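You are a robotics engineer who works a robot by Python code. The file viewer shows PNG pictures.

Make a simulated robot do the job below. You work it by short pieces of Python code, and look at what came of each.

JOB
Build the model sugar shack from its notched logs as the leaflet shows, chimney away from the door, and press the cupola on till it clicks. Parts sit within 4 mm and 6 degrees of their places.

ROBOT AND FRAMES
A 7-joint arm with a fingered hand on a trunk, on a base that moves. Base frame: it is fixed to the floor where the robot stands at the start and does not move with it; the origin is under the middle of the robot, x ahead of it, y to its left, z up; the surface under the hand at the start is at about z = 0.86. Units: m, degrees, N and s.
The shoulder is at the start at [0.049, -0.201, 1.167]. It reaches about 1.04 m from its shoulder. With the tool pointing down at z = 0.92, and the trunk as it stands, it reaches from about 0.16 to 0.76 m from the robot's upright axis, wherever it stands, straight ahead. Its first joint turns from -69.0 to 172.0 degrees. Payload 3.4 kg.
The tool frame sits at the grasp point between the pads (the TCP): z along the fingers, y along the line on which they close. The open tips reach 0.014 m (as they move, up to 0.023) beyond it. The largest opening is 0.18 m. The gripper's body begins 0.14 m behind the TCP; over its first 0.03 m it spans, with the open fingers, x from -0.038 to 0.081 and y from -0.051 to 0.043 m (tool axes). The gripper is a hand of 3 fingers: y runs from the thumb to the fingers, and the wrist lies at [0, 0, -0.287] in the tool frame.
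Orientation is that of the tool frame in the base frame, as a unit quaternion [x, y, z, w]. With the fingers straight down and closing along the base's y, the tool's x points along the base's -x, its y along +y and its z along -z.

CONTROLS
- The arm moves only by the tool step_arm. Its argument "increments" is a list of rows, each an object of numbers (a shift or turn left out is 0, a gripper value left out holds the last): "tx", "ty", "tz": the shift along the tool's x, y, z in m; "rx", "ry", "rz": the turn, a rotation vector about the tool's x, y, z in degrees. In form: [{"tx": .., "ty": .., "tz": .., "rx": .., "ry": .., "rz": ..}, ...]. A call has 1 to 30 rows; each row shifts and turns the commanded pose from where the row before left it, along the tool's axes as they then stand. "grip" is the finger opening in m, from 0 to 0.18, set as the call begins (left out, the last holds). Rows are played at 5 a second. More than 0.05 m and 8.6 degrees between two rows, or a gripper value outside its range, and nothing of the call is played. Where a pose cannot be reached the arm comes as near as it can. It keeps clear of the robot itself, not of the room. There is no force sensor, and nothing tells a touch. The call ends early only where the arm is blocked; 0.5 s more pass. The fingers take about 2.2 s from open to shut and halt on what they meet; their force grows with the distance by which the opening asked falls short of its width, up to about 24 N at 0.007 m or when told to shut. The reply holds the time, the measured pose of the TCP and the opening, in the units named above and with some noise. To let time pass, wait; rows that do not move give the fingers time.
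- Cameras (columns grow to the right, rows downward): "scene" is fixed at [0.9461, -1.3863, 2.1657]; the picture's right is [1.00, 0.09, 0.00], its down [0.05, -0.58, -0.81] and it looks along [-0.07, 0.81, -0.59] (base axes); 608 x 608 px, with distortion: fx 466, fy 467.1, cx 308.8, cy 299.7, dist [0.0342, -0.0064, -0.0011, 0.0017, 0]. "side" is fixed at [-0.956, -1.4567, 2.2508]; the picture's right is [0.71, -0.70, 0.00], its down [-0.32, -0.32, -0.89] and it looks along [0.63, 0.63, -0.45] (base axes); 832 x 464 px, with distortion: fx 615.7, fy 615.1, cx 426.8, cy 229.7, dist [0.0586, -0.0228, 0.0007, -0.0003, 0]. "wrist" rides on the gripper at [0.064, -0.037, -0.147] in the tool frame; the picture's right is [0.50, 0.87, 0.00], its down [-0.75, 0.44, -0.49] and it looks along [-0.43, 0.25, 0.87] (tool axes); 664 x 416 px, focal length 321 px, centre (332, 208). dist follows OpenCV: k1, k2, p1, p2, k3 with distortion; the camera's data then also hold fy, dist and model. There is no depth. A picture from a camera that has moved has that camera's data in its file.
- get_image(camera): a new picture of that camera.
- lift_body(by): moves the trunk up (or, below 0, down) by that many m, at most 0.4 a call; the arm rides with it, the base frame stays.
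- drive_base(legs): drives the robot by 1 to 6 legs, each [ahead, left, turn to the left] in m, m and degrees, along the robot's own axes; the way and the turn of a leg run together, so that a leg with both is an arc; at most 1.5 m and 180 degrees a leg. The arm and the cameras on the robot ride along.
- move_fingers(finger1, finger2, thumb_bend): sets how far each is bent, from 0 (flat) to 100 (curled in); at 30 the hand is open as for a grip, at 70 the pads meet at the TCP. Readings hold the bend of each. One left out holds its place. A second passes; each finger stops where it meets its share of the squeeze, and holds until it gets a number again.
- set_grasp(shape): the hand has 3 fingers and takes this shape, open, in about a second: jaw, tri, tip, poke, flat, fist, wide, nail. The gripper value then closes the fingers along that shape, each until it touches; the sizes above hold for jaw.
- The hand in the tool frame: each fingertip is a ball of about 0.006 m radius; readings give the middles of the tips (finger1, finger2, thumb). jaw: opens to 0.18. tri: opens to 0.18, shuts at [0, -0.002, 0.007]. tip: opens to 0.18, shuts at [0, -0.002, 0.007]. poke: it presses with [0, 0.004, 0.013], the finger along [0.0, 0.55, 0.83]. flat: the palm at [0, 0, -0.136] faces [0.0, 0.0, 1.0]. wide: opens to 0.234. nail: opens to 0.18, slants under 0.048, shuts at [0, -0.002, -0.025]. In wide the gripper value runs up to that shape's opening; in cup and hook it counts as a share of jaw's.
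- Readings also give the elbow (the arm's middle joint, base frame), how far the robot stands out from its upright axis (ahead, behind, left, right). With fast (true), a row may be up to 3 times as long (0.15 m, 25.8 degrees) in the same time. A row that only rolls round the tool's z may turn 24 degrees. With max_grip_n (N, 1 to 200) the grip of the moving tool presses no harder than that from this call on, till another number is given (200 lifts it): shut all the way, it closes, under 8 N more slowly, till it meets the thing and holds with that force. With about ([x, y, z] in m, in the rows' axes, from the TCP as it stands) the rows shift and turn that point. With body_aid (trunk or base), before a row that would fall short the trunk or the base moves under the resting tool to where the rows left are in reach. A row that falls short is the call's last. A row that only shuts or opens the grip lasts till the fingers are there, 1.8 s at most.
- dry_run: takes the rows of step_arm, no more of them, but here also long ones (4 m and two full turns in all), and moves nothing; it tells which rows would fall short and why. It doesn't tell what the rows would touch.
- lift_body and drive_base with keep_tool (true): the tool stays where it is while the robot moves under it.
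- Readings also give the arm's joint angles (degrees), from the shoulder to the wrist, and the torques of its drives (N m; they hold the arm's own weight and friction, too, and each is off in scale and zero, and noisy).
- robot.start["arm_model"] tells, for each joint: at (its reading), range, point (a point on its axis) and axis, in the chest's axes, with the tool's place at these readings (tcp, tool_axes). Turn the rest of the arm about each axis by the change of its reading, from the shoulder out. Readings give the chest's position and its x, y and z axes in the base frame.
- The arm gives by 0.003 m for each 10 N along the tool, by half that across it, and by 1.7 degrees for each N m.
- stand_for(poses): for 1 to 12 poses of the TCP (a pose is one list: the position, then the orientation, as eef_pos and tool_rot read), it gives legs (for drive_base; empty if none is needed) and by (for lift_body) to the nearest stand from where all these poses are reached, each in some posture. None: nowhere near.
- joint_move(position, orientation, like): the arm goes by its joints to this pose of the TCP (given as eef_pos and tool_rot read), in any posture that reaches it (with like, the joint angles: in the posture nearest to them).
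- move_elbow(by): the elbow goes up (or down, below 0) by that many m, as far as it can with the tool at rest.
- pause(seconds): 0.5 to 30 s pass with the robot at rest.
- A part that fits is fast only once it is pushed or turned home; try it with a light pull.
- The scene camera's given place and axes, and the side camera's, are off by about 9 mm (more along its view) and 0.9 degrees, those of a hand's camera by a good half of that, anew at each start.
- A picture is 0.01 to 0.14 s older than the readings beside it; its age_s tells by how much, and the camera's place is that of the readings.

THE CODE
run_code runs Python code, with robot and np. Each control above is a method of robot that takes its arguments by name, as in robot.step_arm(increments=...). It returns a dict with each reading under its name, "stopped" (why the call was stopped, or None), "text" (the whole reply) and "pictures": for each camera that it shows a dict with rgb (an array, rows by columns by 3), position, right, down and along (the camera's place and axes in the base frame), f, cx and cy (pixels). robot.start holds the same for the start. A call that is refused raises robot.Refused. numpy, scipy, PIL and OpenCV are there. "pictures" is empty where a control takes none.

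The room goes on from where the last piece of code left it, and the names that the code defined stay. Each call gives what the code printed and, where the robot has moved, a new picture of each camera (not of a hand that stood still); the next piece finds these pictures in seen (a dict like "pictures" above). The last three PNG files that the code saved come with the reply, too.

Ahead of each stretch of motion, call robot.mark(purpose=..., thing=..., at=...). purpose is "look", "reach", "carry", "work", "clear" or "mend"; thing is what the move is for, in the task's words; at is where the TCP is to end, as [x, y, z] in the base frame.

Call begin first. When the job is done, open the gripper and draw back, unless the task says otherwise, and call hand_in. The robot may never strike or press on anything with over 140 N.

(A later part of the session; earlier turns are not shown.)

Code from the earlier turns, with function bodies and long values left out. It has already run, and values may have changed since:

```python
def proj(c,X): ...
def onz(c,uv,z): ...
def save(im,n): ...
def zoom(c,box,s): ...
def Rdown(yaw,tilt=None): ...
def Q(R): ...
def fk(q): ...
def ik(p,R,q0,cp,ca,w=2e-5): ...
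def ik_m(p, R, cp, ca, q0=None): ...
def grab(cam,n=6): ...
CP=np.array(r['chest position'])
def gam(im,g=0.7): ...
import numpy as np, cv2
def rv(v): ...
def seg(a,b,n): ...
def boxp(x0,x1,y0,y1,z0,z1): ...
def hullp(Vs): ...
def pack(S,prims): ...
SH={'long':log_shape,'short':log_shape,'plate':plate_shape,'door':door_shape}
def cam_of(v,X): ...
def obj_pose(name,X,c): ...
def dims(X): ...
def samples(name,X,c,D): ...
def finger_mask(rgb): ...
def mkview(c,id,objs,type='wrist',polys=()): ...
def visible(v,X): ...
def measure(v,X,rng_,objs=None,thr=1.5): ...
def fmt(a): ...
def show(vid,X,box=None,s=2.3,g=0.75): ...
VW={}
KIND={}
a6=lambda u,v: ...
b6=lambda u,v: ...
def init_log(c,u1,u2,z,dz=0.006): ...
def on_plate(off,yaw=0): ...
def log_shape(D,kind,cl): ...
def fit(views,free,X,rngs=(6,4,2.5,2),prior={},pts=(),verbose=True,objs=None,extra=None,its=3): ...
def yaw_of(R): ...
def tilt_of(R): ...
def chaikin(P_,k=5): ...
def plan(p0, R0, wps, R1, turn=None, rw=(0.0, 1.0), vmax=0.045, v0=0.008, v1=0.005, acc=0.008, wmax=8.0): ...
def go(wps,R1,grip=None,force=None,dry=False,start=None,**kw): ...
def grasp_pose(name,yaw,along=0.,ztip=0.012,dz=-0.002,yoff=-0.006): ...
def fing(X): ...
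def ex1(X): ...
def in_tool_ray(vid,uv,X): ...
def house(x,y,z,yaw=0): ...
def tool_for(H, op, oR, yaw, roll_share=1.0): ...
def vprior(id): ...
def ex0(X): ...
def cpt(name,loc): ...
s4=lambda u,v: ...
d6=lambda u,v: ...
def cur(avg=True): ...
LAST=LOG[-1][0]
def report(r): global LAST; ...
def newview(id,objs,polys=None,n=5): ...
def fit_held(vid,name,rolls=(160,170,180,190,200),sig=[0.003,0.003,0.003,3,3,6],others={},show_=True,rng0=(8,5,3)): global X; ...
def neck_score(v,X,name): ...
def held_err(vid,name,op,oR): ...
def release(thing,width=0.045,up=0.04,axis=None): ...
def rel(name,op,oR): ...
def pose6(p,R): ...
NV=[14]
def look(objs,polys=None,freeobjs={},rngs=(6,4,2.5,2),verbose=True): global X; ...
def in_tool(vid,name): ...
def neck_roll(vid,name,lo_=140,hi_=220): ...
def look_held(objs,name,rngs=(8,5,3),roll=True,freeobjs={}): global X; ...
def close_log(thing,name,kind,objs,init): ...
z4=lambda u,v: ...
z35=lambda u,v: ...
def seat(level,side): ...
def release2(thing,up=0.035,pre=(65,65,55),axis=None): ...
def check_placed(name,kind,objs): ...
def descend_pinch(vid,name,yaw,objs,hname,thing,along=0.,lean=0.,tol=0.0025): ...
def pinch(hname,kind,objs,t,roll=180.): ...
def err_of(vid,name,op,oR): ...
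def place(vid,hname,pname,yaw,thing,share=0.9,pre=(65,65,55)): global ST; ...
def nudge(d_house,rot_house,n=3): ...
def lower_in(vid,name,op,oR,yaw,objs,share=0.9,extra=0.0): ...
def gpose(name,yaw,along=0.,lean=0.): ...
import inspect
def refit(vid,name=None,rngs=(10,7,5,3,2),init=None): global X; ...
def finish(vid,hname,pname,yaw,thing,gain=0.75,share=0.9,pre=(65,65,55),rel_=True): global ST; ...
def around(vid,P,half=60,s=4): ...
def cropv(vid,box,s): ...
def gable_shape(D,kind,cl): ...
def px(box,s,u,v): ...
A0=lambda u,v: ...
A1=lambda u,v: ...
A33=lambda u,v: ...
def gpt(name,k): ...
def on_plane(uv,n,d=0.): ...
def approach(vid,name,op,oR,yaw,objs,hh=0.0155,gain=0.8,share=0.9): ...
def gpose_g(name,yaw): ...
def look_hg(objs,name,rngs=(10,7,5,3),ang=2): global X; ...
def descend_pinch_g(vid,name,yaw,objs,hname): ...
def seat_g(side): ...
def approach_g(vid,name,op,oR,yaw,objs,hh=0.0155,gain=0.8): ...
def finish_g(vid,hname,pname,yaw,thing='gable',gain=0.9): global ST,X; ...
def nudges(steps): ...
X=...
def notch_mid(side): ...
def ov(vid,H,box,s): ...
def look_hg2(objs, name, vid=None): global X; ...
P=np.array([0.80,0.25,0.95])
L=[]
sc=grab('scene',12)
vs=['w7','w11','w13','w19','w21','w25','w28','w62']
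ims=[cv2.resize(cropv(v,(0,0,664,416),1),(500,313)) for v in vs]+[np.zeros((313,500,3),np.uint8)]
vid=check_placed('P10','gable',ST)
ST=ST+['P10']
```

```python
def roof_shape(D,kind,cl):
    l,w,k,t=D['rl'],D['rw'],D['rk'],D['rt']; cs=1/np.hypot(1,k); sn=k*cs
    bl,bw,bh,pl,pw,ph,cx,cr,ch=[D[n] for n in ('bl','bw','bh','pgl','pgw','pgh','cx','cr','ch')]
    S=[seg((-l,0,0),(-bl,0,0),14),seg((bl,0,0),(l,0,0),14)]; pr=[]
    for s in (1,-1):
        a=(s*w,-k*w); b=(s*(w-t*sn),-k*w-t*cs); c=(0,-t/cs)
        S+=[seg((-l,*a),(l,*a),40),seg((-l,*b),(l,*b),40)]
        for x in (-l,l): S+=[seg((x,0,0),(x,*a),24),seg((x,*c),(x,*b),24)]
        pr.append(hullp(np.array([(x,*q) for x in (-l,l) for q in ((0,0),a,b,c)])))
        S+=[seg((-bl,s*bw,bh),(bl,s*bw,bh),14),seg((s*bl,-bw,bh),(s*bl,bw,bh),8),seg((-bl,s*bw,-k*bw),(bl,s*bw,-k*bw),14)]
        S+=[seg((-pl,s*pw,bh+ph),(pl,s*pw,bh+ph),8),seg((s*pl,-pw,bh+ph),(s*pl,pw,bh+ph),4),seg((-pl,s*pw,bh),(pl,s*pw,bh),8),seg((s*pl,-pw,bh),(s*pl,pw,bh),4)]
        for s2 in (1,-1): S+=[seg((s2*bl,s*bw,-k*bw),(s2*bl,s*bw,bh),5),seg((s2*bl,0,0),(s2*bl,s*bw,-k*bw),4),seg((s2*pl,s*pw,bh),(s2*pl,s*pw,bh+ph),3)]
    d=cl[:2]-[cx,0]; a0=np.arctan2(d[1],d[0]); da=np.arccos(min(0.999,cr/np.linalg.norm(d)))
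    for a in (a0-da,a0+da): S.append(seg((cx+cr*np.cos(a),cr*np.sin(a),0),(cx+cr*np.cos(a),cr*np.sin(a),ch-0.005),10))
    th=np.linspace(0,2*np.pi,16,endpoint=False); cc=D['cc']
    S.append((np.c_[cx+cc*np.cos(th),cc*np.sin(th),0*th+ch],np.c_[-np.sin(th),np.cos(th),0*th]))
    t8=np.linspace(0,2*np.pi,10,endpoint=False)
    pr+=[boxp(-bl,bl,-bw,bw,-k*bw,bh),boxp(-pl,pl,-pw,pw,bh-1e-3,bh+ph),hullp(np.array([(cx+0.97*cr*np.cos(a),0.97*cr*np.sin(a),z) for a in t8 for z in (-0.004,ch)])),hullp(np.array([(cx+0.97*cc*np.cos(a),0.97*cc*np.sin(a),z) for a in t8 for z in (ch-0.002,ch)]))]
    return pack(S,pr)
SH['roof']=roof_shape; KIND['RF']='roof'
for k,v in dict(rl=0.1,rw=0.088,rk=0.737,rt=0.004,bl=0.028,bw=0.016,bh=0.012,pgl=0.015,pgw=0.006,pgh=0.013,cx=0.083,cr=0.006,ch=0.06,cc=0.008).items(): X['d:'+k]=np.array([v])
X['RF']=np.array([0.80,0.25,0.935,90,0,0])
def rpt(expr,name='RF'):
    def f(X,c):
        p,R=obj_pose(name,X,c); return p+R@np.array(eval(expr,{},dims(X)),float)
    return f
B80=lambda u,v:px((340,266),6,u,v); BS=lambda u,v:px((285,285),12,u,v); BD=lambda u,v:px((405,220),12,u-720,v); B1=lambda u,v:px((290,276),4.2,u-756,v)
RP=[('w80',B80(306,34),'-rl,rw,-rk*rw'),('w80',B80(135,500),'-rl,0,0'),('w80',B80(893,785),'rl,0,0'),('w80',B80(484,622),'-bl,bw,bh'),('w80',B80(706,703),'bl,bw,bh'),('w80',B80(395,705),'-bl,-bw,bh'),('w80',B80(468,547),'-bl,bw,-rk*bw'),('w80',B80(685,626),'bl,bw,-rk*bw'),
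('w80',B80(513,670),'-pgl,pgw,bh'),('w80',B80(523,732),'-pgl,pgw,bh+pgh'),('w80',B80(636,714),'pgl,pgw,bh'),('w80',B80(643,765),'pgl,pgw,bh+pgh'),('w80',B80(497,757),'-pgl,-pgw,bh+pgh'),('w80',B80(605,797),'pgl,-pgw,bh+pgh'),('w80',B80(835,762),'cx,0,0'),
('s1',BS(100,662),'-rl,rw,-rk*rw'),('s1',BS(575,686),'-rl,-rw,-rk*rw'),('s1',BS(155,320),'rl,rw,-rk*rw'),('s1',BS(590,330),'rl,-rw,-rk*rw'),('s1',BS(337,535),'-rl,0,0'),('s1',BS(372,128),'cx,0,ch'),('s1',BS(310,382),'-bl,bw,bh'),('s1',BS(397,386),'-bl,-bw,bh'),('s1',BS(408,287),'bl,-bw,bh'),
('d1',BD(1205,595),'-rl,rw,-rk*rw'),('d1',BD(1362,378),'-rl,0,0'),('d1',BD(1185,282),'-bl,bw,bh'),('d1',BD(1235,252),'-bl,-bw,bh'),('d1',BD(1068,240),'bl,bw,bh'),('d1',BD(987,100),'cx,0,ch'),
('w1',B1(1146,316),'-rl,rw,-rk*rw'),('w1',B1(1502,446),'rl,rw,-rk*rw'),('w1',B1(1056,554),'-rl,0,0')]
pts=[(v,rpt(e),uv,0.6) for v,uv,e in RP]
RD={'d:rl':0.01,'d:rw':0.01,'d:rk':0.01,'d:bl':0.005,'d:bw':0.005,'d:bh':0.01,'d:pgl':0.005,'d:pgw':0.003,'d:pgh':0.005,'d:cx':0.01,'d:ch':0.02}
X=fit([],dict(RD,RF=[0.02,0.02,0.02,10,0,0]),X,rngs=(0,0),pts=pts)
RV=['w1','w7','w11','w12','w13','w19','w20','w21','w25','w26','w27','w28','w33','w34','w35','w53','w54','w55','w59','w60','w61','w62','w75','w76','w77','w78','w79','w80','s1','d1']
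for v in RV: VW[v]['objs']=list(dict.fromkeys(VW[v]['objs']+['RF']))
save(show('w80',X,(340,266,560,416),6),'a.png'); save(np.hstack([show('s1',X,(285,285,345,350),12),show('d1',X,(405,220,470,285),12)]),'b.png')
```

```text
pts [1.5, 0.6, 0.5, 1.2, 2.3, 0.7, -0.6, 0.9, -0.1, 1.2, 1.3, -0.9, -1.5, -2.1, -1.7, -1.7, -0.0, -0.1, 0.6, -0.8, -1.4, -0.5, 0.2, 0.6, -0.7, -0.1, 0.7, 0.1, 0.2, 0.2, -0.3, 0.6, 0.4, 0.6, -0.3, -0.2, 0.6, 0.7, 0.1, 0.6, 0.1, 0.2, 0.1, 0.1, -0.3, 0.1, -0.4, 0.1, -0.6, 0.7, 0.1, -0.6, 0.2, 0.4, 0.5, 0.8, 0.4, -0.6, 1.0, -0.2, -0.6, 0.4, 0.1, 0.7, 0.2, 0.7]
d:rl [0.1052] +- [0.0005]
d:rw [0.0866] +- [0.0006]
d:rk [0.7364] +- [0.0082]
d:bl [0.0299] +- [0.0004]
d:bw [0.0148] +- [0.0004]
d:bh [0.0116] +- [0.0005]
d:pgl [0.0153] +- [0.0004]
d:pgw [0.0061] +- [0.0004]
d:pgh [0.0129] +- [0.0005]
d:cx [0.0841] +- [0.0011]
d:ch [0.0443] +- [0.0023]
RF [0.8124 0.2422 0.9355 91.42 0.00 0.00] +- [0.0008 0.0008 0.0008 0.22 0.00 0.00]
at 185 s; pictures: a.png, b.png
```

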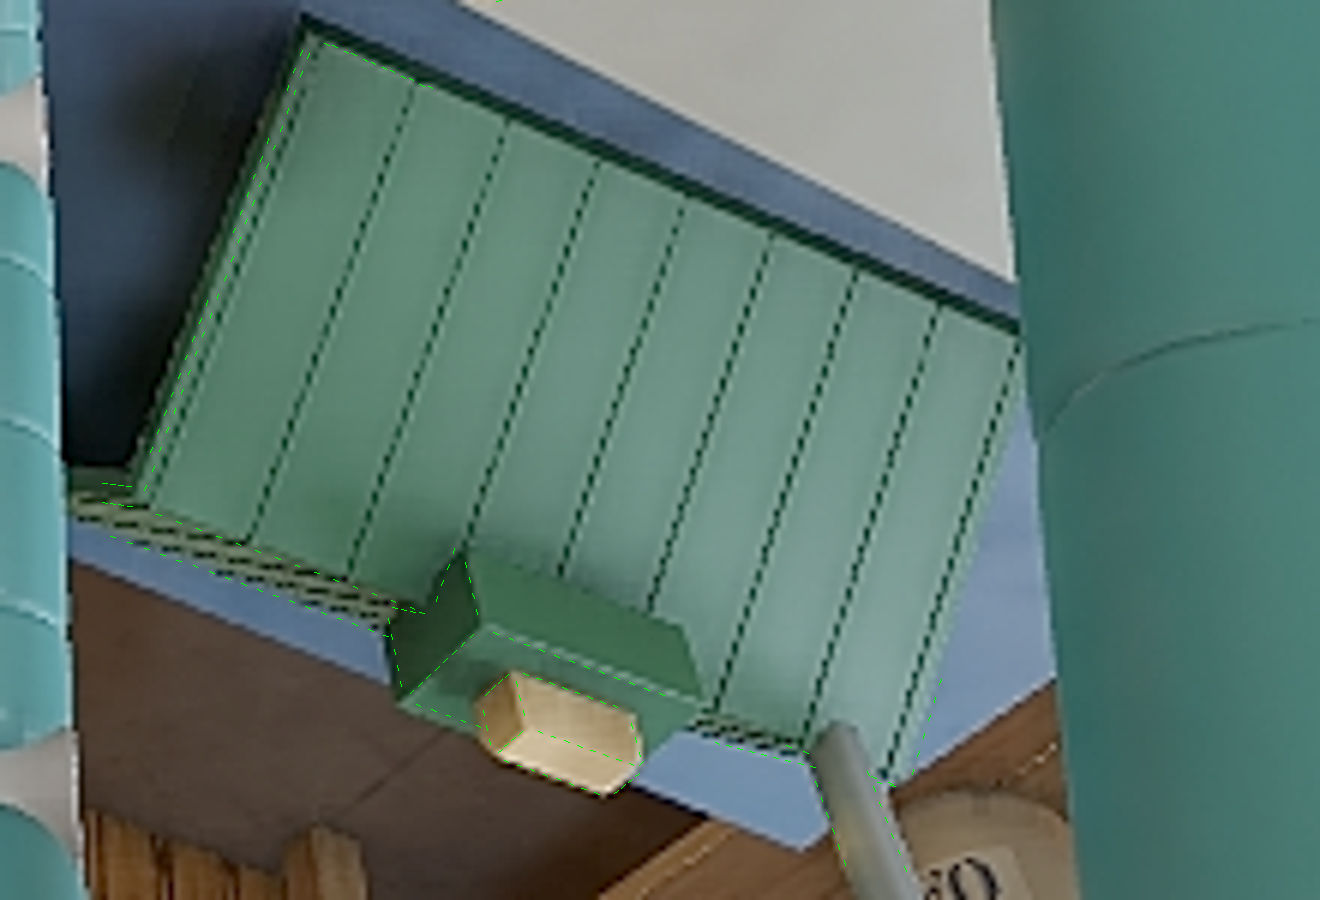

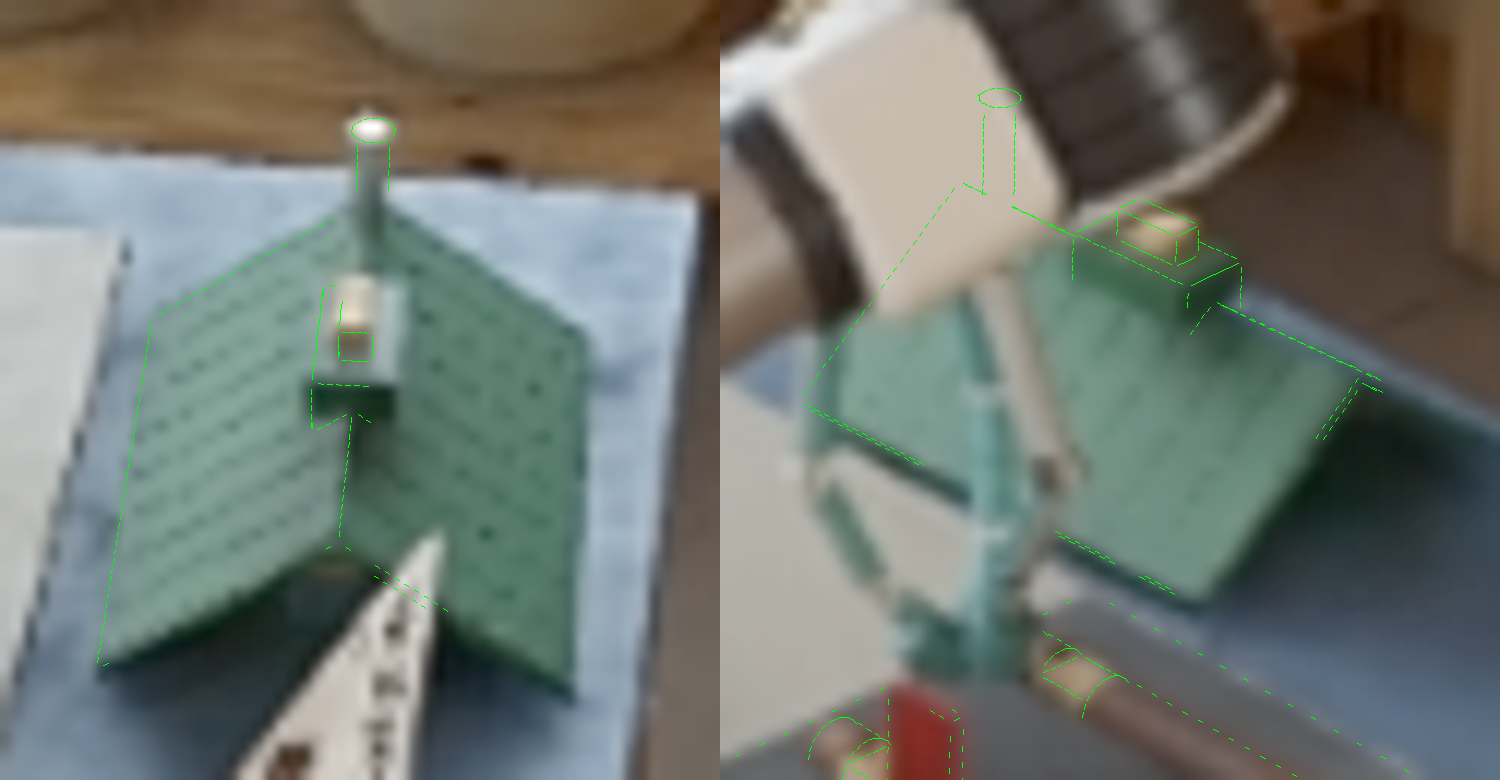

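```python
def P23(L): return [[(u/2.3,v/2.3) for u,v in pl] for pl in L]
F_PRE=P23([[(430,290),(450,262),(530,245),(575,268),(597,310),(590,335),(540,370),(480,392),(215,495),(235,700),(250,956),(0,956),(0,385),(40,362),(150,360),(185,368),(425,315)],
[(815,385),(825,335),(860,310),(930,303),(960,325),(1010,322),(1025,345),(1200,400),(1260,395),(1295,420),(1308,480),(1385,660),(1482,956),(1195,956),(1150,520),(985,430),(950,420),(900,428),(840,420)],
[(718,520),(735,485),(770,470),(805,490),(822,530),(820,590),(802,600),(815,956),(720,956),(735,600),(718,590)]])
F_PIN=P23([[(532,335),(550,305),(625,292),(665,312),(683,350),(672,392),(640,412),(560,432),(322,515),(312,956),(0,956),(145,455),(150,420),(185,385),(270,380),(300,392),(525,352)],
[(760,410),(785,370),(815,342),(870,335),(900,360),(945,352),(960,375),(1130,420),(1185,418),(1205,440),(1215,490),(1305,665),(1422,956),(1145,956),(1080,530),(925,460),(890,452),(820,460),(770,445)],
[(714,495),(735,455),(770,425),(822,460),(823,545),(803,550),(822,956),(720,956),(735,555),(714,545)]])
def remask(vid,polys,grow=3):
    m=np.zeros(VW[vid]['mask'].shape,np.uint8)
    for pl in polys: cv2.fillPoly(m,[np.round(np.array(pl)).astype(np.int32)],1)
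    if grow: m=cv2.dilate(m,np.ones((2*grow+1,2*grow+1),np.uint8))
    VW[vid]['mask']=m>0
remask('w80',F_PRE)
PINV=['w11','w12','w19','w20','w25','w26','w27','w33','w34','w53','w54','w59','w60','w61','w75','w76','w77','w78','w79']
for v in PINV: remask(v,F_PIN)
mkview(VW['s1']['c'],'s1',VW['s1']['objs'],type=VW['s1']['type']) if False else None
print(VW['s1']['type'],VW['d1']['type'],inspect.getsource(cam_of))
sc=grab('scene',12); sd=grab('side',12)
v=mkview(sc,'s2',['RF'],type=VW['s1']['type']); remask('s2',[[(303,352),(321,327),(324,329),(322,352)]],1)
pts2=[(v,rpt(e),uv,1.0) for v,uv,e in RP]
X=fit(['w80','s2']+PINV,dict({k:0.002 for k in RD},**{'d:rk':0.003,'d:rt':0.002,'d:cr':0.002,'d:cc':0.002,'RF':[0.003,0.003,0.002,1,0,0]}),X,rngs=(3,2.5,2),objs=['RF'],pts=pts2)
save(show('w80',X,(340,266,560,416),6),'a.png'); save(np.hstack([show('s2',X,(285,285,345,350),12),show('w61',X,(520,0,664,130),6)]),'b.png')
```

```text
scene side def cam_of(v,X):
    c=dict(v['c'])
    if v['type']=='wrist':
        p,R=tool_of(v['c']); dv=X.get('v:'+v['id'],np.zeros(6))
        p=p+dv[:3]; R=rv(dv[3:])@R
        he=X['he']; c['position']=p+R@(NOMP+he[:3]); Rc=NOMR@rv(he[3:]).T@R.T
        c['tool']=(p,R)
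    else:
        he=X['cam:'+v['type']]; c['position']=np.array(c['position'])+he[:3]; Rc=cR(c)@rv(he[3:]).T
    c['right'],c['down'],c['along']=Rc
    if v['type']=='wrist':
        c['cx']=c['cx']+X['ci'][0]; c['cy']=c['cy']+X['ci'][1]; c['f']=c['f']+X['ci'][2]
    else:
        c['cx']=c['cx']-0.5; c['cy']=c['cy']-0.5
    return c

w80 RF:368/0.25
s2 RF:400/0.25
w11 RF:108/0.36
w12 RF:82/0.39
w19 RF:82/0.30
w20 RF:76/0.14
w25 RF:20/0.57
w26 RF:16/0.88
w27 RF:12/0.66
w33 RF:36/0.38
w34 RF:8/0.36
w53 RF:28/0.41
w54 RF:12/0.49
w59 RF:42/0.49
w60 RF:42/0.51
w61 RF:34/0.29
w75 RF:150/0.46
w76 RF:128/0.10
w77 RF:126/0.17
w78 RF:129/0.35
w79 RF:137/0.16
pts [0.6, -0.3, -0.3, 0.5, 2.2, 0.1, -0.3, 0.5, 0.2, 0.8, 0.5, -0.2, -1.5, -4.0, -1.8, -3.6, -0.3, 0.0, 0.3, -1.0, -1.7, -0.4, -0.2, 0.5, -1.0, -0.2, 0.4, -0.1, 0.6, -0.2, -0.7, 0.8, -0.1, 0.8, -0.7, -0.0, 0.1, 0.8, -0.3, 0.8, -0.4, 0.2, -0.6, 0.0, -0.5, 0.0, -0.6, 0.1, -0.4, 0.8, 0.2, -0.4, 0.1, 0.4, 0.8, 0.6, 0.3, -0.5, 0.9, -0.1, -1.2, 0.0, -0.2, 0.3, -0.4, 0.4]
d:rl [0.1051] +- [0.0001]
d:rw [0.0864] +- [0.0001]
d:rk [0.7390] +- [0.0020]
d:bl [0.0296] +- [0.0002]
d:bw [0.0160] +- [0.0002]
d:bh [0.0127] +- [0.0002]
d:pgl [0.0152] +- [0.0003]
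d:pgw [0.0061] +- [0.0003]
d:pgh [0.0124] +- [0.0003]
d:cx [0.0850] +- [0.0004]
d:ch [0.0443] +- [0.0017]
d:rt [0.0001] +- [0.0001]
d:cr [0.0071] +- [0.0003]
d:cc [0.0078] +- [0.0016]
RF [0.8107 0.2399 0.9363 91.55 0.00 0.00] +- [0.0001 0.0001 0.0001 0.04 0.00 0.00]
at 185 s; pictures: a.png, b.png
```

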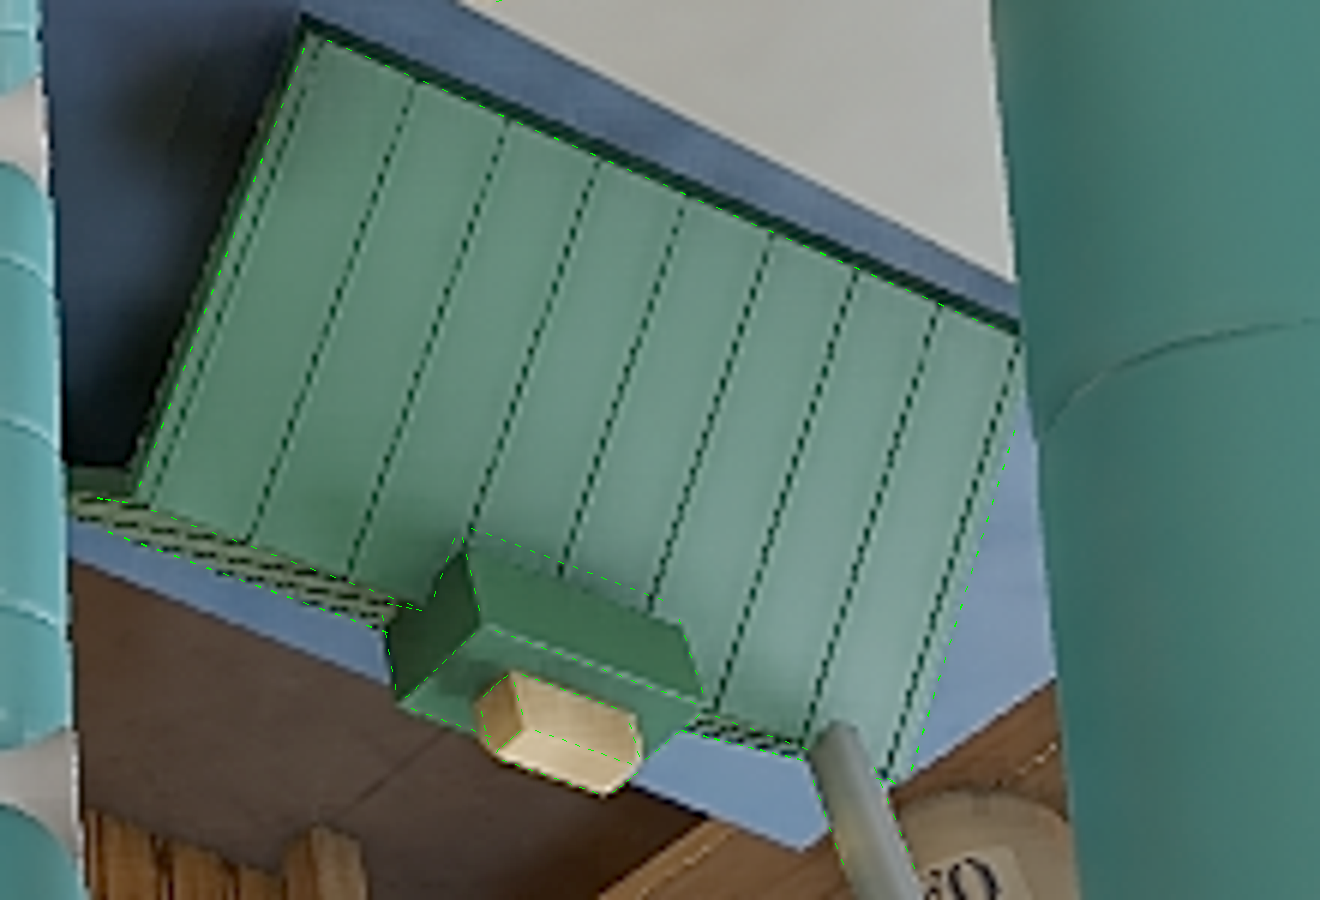

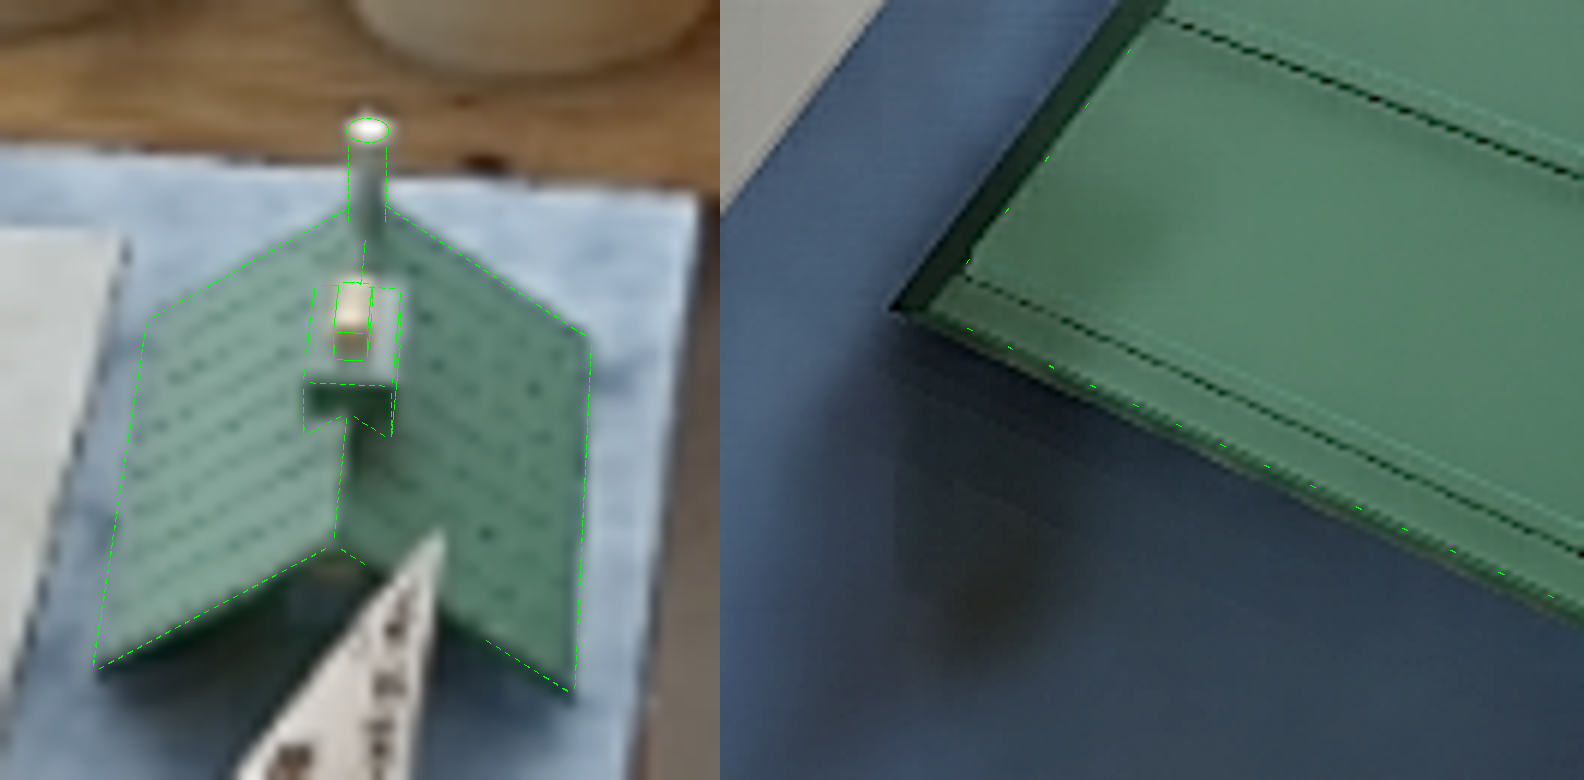

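```python
src=inspect.getsource(roof_shape).replace("b=(s*(w-t*sn),-k*w-t*cs)","b=(s*w,-k*w-t/cs)").replace("seg((-bl,s*bw,-k*bw),(bl,s*bw,-k*bw),14)","seg((-bl,s*bw,D['bb']),(bl,s*bw,D['bb']),14)").replace("seg((s2*bl,s*bw,-k*bw),(s2*bl,s*bw,bh),5),seg((s2*bl,0,0),(s2*bl,s*bw,-k*bw),4)","seg((s2*bl,s*bw,D['bb']),(s2*bl,s*bw,bh),5),seg((s2*bl,0,0),(s2*bl,-s*D['bb']/k,D['bb']),4)").replace("boxp(-bl,bl,-bw,bw,-k*bw,bh)","boxp(-bl,bl,-bw,bw,D['bb'],bh)")
ROOF_SRC=src; exec(src); SH['roof']=roof_shape; X['d:rt']=np.array([0.0045]); X['d:bb']=np.array([-0.008])
pts2=[(v,rpt(e.replace('-rk*bw','bb')),uv,1.0) for v,uv,e in RP]
X=fit(['w80','s2']+PINV,dict({k:0.002 for k in RD},**{'d:rk':0.003,'d:rt':0.001,'d:bb':0.002,'d:cr':0.002,'d:cc':0.002,'RF':[0.003,0.003,0.002,1,0,0]}),X,rngs=(2,2,1.5),objs=['RF'],pts=pts2,verbose=False)
print({k:round(v,4) for k,v in dims(X).items() if k[0] in 'rbc' or k[:2]=='pg'},X['RF'])
save(show('w80',X,(340,266,560,416),6),'a.png')
print(LAST['text']); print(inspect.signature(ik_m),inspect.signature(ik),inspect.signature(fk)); print(robot.start['arm_model'])
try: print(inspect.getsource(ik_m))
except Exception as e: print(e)
c=cam_of(VW['w43'],X); print(onz(c,[np.array([497,525])/2.3,np.array([1190,915])/2.3],0.8645))
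```

```text
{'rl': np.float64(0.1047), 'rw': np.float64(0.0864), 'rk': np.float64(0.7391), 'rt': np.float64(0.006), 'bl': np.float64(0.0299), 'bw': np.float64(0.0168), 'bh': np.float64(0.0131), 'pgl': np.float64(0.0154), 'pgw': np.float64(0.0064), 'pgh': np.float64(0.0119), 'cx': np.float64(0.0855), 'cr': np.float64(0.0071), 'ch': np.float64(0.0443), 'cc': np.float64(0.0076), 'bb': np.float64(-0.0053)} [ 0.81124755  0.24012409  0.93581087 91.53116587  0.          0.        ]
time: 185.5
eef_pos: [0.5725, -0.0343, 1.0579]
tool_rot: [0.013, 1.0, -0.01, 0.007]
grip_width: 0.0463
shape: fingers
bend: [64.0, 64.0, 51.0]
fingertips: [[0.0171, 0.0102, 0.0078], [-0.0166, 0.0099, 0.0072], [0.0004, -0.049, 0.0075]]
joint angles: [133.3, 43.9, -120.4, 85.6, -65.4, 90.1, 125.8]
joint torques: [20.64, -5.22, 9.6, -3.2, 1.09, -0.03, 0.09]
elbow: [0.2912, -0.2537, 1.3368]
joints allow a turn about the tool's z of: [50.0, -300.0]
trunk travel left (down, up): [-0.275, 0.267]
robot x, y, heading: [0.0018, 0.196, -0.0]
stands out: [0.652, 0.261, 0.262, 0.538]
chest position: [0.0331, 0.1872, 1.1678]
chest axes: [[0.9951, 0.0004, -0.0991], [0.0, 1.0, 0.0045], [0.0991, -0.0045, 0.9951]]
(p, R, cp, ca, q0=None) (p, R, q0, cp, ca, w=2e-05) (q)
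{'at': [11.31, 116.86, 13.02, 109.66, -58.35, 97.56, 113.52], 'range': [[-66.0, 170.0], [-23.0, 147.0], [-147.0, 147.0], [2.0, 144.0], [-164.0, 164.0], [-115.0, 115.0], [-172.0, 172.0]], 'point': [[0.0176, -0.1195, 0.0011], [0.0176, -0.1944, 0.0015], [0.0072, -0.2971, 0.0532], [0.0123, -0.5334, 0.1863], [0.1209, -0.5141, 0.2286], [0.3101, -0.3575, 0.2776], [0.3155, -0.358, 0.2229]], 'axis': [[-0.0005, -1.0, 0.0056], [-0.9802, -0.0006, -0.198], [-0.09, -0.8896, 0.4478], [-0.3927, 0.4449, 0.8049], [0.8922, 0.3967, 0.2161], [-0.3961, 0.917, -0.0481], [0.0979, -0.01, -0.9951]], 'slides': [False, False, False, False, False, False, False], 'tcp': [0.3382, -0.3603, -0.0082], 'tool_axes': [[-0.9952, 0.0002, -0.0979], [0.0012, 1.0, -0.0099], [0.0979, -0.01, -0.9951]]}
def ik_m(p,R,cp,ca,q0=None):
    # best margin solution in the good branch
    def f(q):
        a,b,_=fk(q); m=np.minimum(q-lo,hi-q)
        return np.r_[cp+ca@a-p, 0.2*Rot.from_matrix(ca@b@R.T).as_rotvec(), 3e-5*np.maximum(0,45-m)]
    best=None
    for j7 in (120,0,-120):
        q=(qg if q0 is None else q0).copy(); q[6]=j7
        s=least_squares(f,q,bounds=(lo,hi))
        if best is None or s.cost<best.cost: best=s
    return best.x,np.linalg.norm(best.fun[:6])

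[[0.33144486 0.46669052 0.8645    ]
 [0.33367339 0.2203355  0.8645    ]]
at 185 s; pictures: a.png
```

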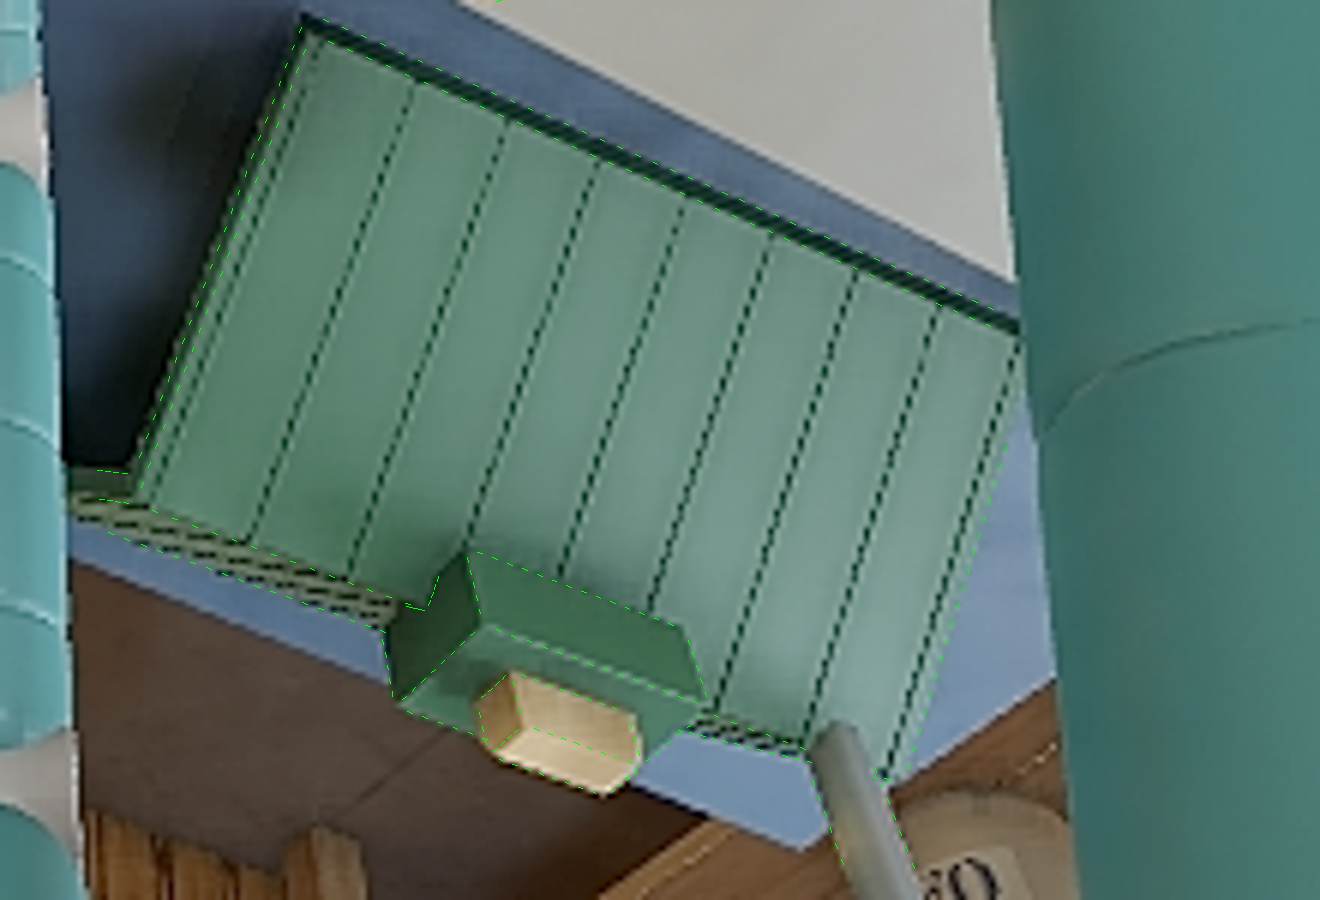

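```python
CP0=np.array(LAST['chest position']); CA0=np.array(LAST['chest axes']).T; print(CP,CP0)
RY=-0.0180; RZ=0.007+0.003   # block centre in the tool frame: y, and z of the ridge
def gpose_r(lean):
    o=X['RF']; R=Rdown(o[3])@rv([lean,0,0]); return o[:3]+[0,0,0.003]-R@[0,RY,0.007],R
hp_,hR_=house(0.0008,0.001,0.1245,0)
for dx,dy,lean in [(0.02,0.2,0),(0.02,0.2,3),(0.0,0.2,6),(0.02,0.15,4),(0.03,0.15,3),(0.02,0.1,6)]:
    gp,gR=gpose_r(lean); cp=CP0+[dx,dy,0]; print('stand',dx,dy,'lean',lean,np.round(gp,3))
    for nm,p_,R_ in [('roof',gp,gR),('hover',gp+[0,0,0.04],gR),('house',hp_+[0.018,0,0.01],Rdown(268.4)@rv([lean,0,0])),('househi',hp_+[0.018,0,0.10],Rdown(268.4)@rv([lean,0,0])),('cup',np.array([0.365,0.012,0.895]),Rdown(236))]:
        q,e=ik_m(p_,R_,cp,CA0,np.array(LAST['joint angles'])); print('  ',nm,np.round(q),round(e,4))
gp,gR=gpose_r(3)
print(robot.stand_for(poses=[list(gp)+list(Q(gR)),list(gp+[0,0,0.04])+list(Q(gR)),list(hp_+[0.018,0,0.01])+list(Q(Rdown(268.4))),[0.365,0.012,0.895]+list(Q(Rdown(236)))])['text'])
```

```text
[0.0313 0.185  1.1677] [0.0331 0.1872 1.1678]
stand 0.02 0.2 lean 0 [0.793 0.24  0.946]
   roof [ 104.   12. -107.   24.  -72.   91.    9.] 0.0
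   hover [ 107.   11. -108.   20.  -72.   95.    7.] 0.0001
   house [ 124.   59. -109.   79.  -77.   98. -160.] 0.0
   househi [ 131.   55. -108.   72.  -75.  106. -163.] 0.0
   cup [  19.  107.  -22.  124.  -80.   75. -118.] 0.0
stand 0.02 0.2 lean 3 [0.793 0.24  0.945]
   roof [ 105.   17. -107.   33.  -74.   87.   14.] 0.0
   hover [ 108.   15. -108.   31.  -72.   90.   12.] 0.0
   house [ 123.   57. -110.   76.  -76.  100. -161.] 0.0
   househi [ 130.   53. -109.   68.  -73.  108. -164.] 0.0
   cup [  19.  107.  -22.  124.  -80.   75. -118.] 0.0
stand 0.0 0.2 lean 6 [0.793 0.24  0.944]
   roof [ 105.   16. -106.   31.  -75.   85.   12.] 0.0
   hover [ 108.   14. -107.   28.  -73.   88.   11.] 0.0
   house [ 121.   52. -110.   67.  -74.  102. -165.] 0.0
   househi [ 128.   48. -110.   59.  -72.  110. -168.] 0.0
   cup [   9.  106.  -12.  121.  -80.   75. -118.] 0.0
stand 0.02 0.15 lean 4 [0.793 0.24  0.945]
   roof [ 105.   13. -107.   33.  -74.   86.   18.] 0.0
   hover [ 108.   11. -108.   31.  -72.   89.   16.] 0.0
   house [ 123.   53. -110.   78.  -73.   99. -156.] 0.0
   househi [ 130.   49. -110.   71.  -70.  107. -158.] 0.0
   cup [ 111.   88. -103.  128.  -88.   92. -106.] 0.0
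stand 0.03 0.15 lean 3 [0.793 0.24  0.945]
   roof [ 106.   14. -107.   36.  -73.   87.   19.] 0.0
   hover [ 109.   13. -108.   33.  -71.   90.   18.] 0.0
   house [ 124.   55. -110.   81.  -74.   98. -154.] 0.0
   househi [ 130.   51. -109.   74.  -70.  107. -156.] 0.0
   cup [ 110.   90. -102.  130.  -88.   92. -106.] 0.0
stand 0.02 0.1 lean 6 [0.793 0.24  0.944]
   roof [ 105.    9. -106.   34.  -75.   84.   22.] 0.0
   hover [ 108.    8. -107.   32.  -73.   87.   21.] 0.0
   house [ 122.   48. -111.   78.  -70.   99. -151.] 0.0
   househi [ 129.   44. -110.   71.  -66.  107. -153.] 0.0
   cup [ 112.   81. -105.  131.  -87.   89.  -96.] 0.0
legs: [[0.0, 0.0, 60.0]]
by: -0.1
at 185 s; pictures: scene, wrist, side
```

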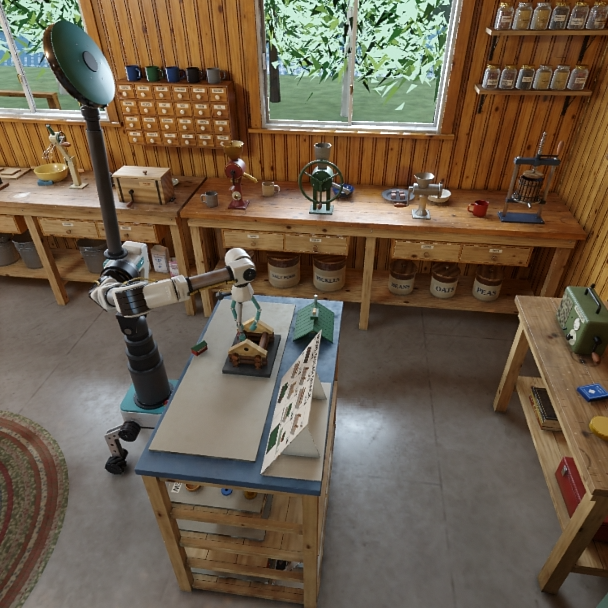

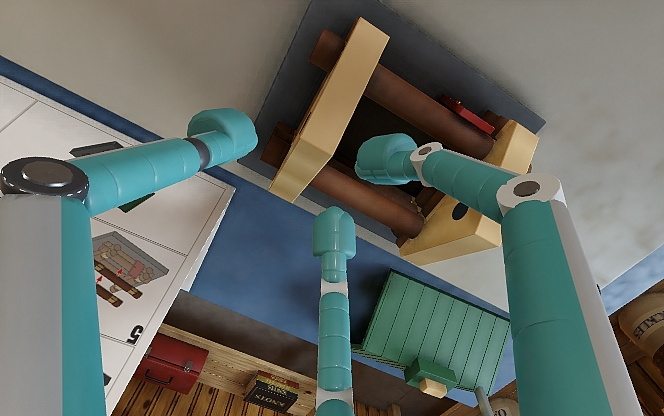

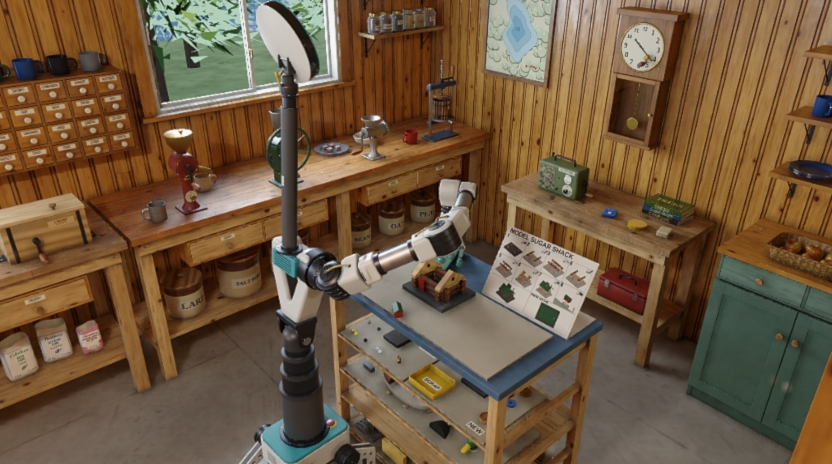

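```python
gp,gR=gpose_r(5)
robot.mark(purpose='reach',thing='roof',at=gp.tolist())
r=robot.drive_base(legs=[[0.02,0.13,0]]); report(r); print(r['robot x, y, heading'],r['chest position'])
p,R=cur(); ax=-gR[:,2]; off=np.array([-0.002,0,0])
wp=[[0.68,0.17,1.055],gp+off+ax*0.07,gp+off+ax*0.04]
go(wp+[gp],gR,rw=(0.0,0.7),v0=0.01,v1=0.006,acc=0.005,dry=True)
```

```text
t 187.6 stopped None tcp [0.5925 0.0945 1.0583] yaw -1.29 tilt [-1.12 -0.72] grip 0.0463
  tips [[0.0171, 0.0102, 0.0078], [-0.0166, 0.0099, 0.0072], [0.0004, -0.049, 0.0075]] q [133.3, 43.9, -120.4, 85.6, -65.4, 90.1, 125.8] tau [20.16, -4.84, 9.03, -3.52, 1.08, -0.06, 0.0]
[0.0202, 0.3202, -0.1] [0.0518, 0.3151, 1.1683]
19 rows; DRY: every row is in reach
fingertips at the last pose, as now bent (base frame): [[0.784, 0.223, 0.935], [0.783, 0.256, 0.936], [0.842, 0.241, 0.941]]
at 188 s; pictures: scene, wrist, side
```

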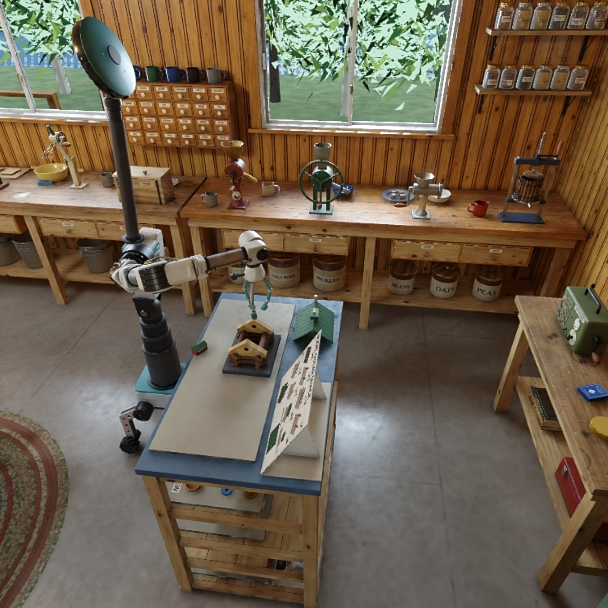

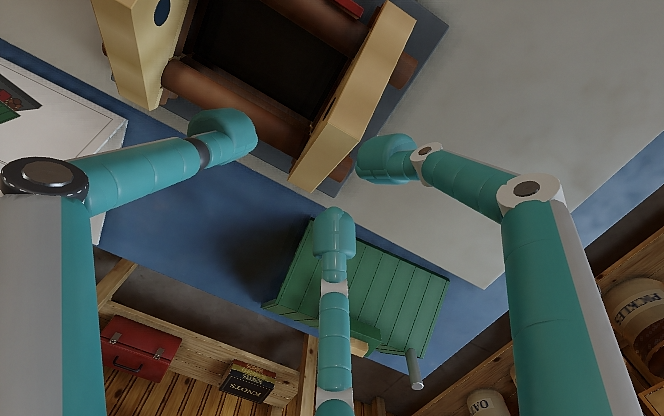

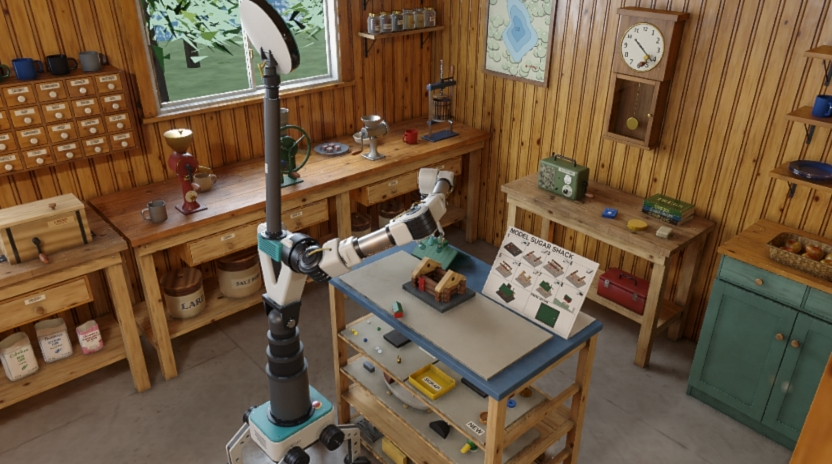

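```python
def look_m(objs,polys,free={},rngs=(10,7,5,3,2),verbose=True,vs=None):
    global X
    vid='w%d'%NV[0]; NV[0]+=1; newview(vid,objs,[]); remask(vid,polys)
    fr={'v:'+vid:vs or [0.003,0.003,0.003,0.06,0.06,0.06]}; fr.update(free)
    X=fit([vid],fr,X,rngs=rngs,prior={'v:'+vid:vprior(vid)},verbose=verbose); return vid
vid=look_m(ST+['RF'],F_PRE); save(show(vid,X),'b.png')
r=go(wp,gR,rw=(0.0,0.88),v0=0.01,v1=0.006,acc=0.005)
vid=look_m(['RF'],F_PRE); in_tool(vid,'RF'); save(show(vid,X),'a.png')
```

```text
w81 B:4/0.94 plate:23/0.89 door:18/0.88 P1:26/0.24 P2:16/0.61 P3:21/0.78 P4:3/0.19 P5:8/1.04 P6:16/0.29 P7:38/0.22 P8:54/0.22 P9:97/0.15 P10:67/0.38 RF:265/0.26
v:w81 [0.0007 0.0004 0.0016 -0.06 0.01 0.03] +- [0.0001 0.0001 0.0001 0.03 0.03 0.02]
17 rows
t 192.0 stopped None tcp [0.7865 0.2398 0.9848] yaw 91.61 tilt [ 0.26 -4.98] grip 0.0463
  tips [[0.0171, 0.0102, 0.0078], [-0.0166, 0.0099, 0.0072], [0.0004, -0.049, 0.0075]] q [110.0, 11.7, -109.6, 36.3, -70.4, 87.0, 21.0] tau [28.5, -0.17, 6.59, -2.65, 1.08, -0.16, 0.08]
w82 RF:225/0.33
v:w82 [0.0024 0.0005 -0.0016 -0.04 0.05 -0.02] +- [0.0001 0.0001 0.0002 0.05 0.04 0.04]
RF in tool [ 0.0021 -0.0186  0.05  ] yaw 0.0
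at 192 s; pictures: scene, wrist, side, b.png, a.png
```

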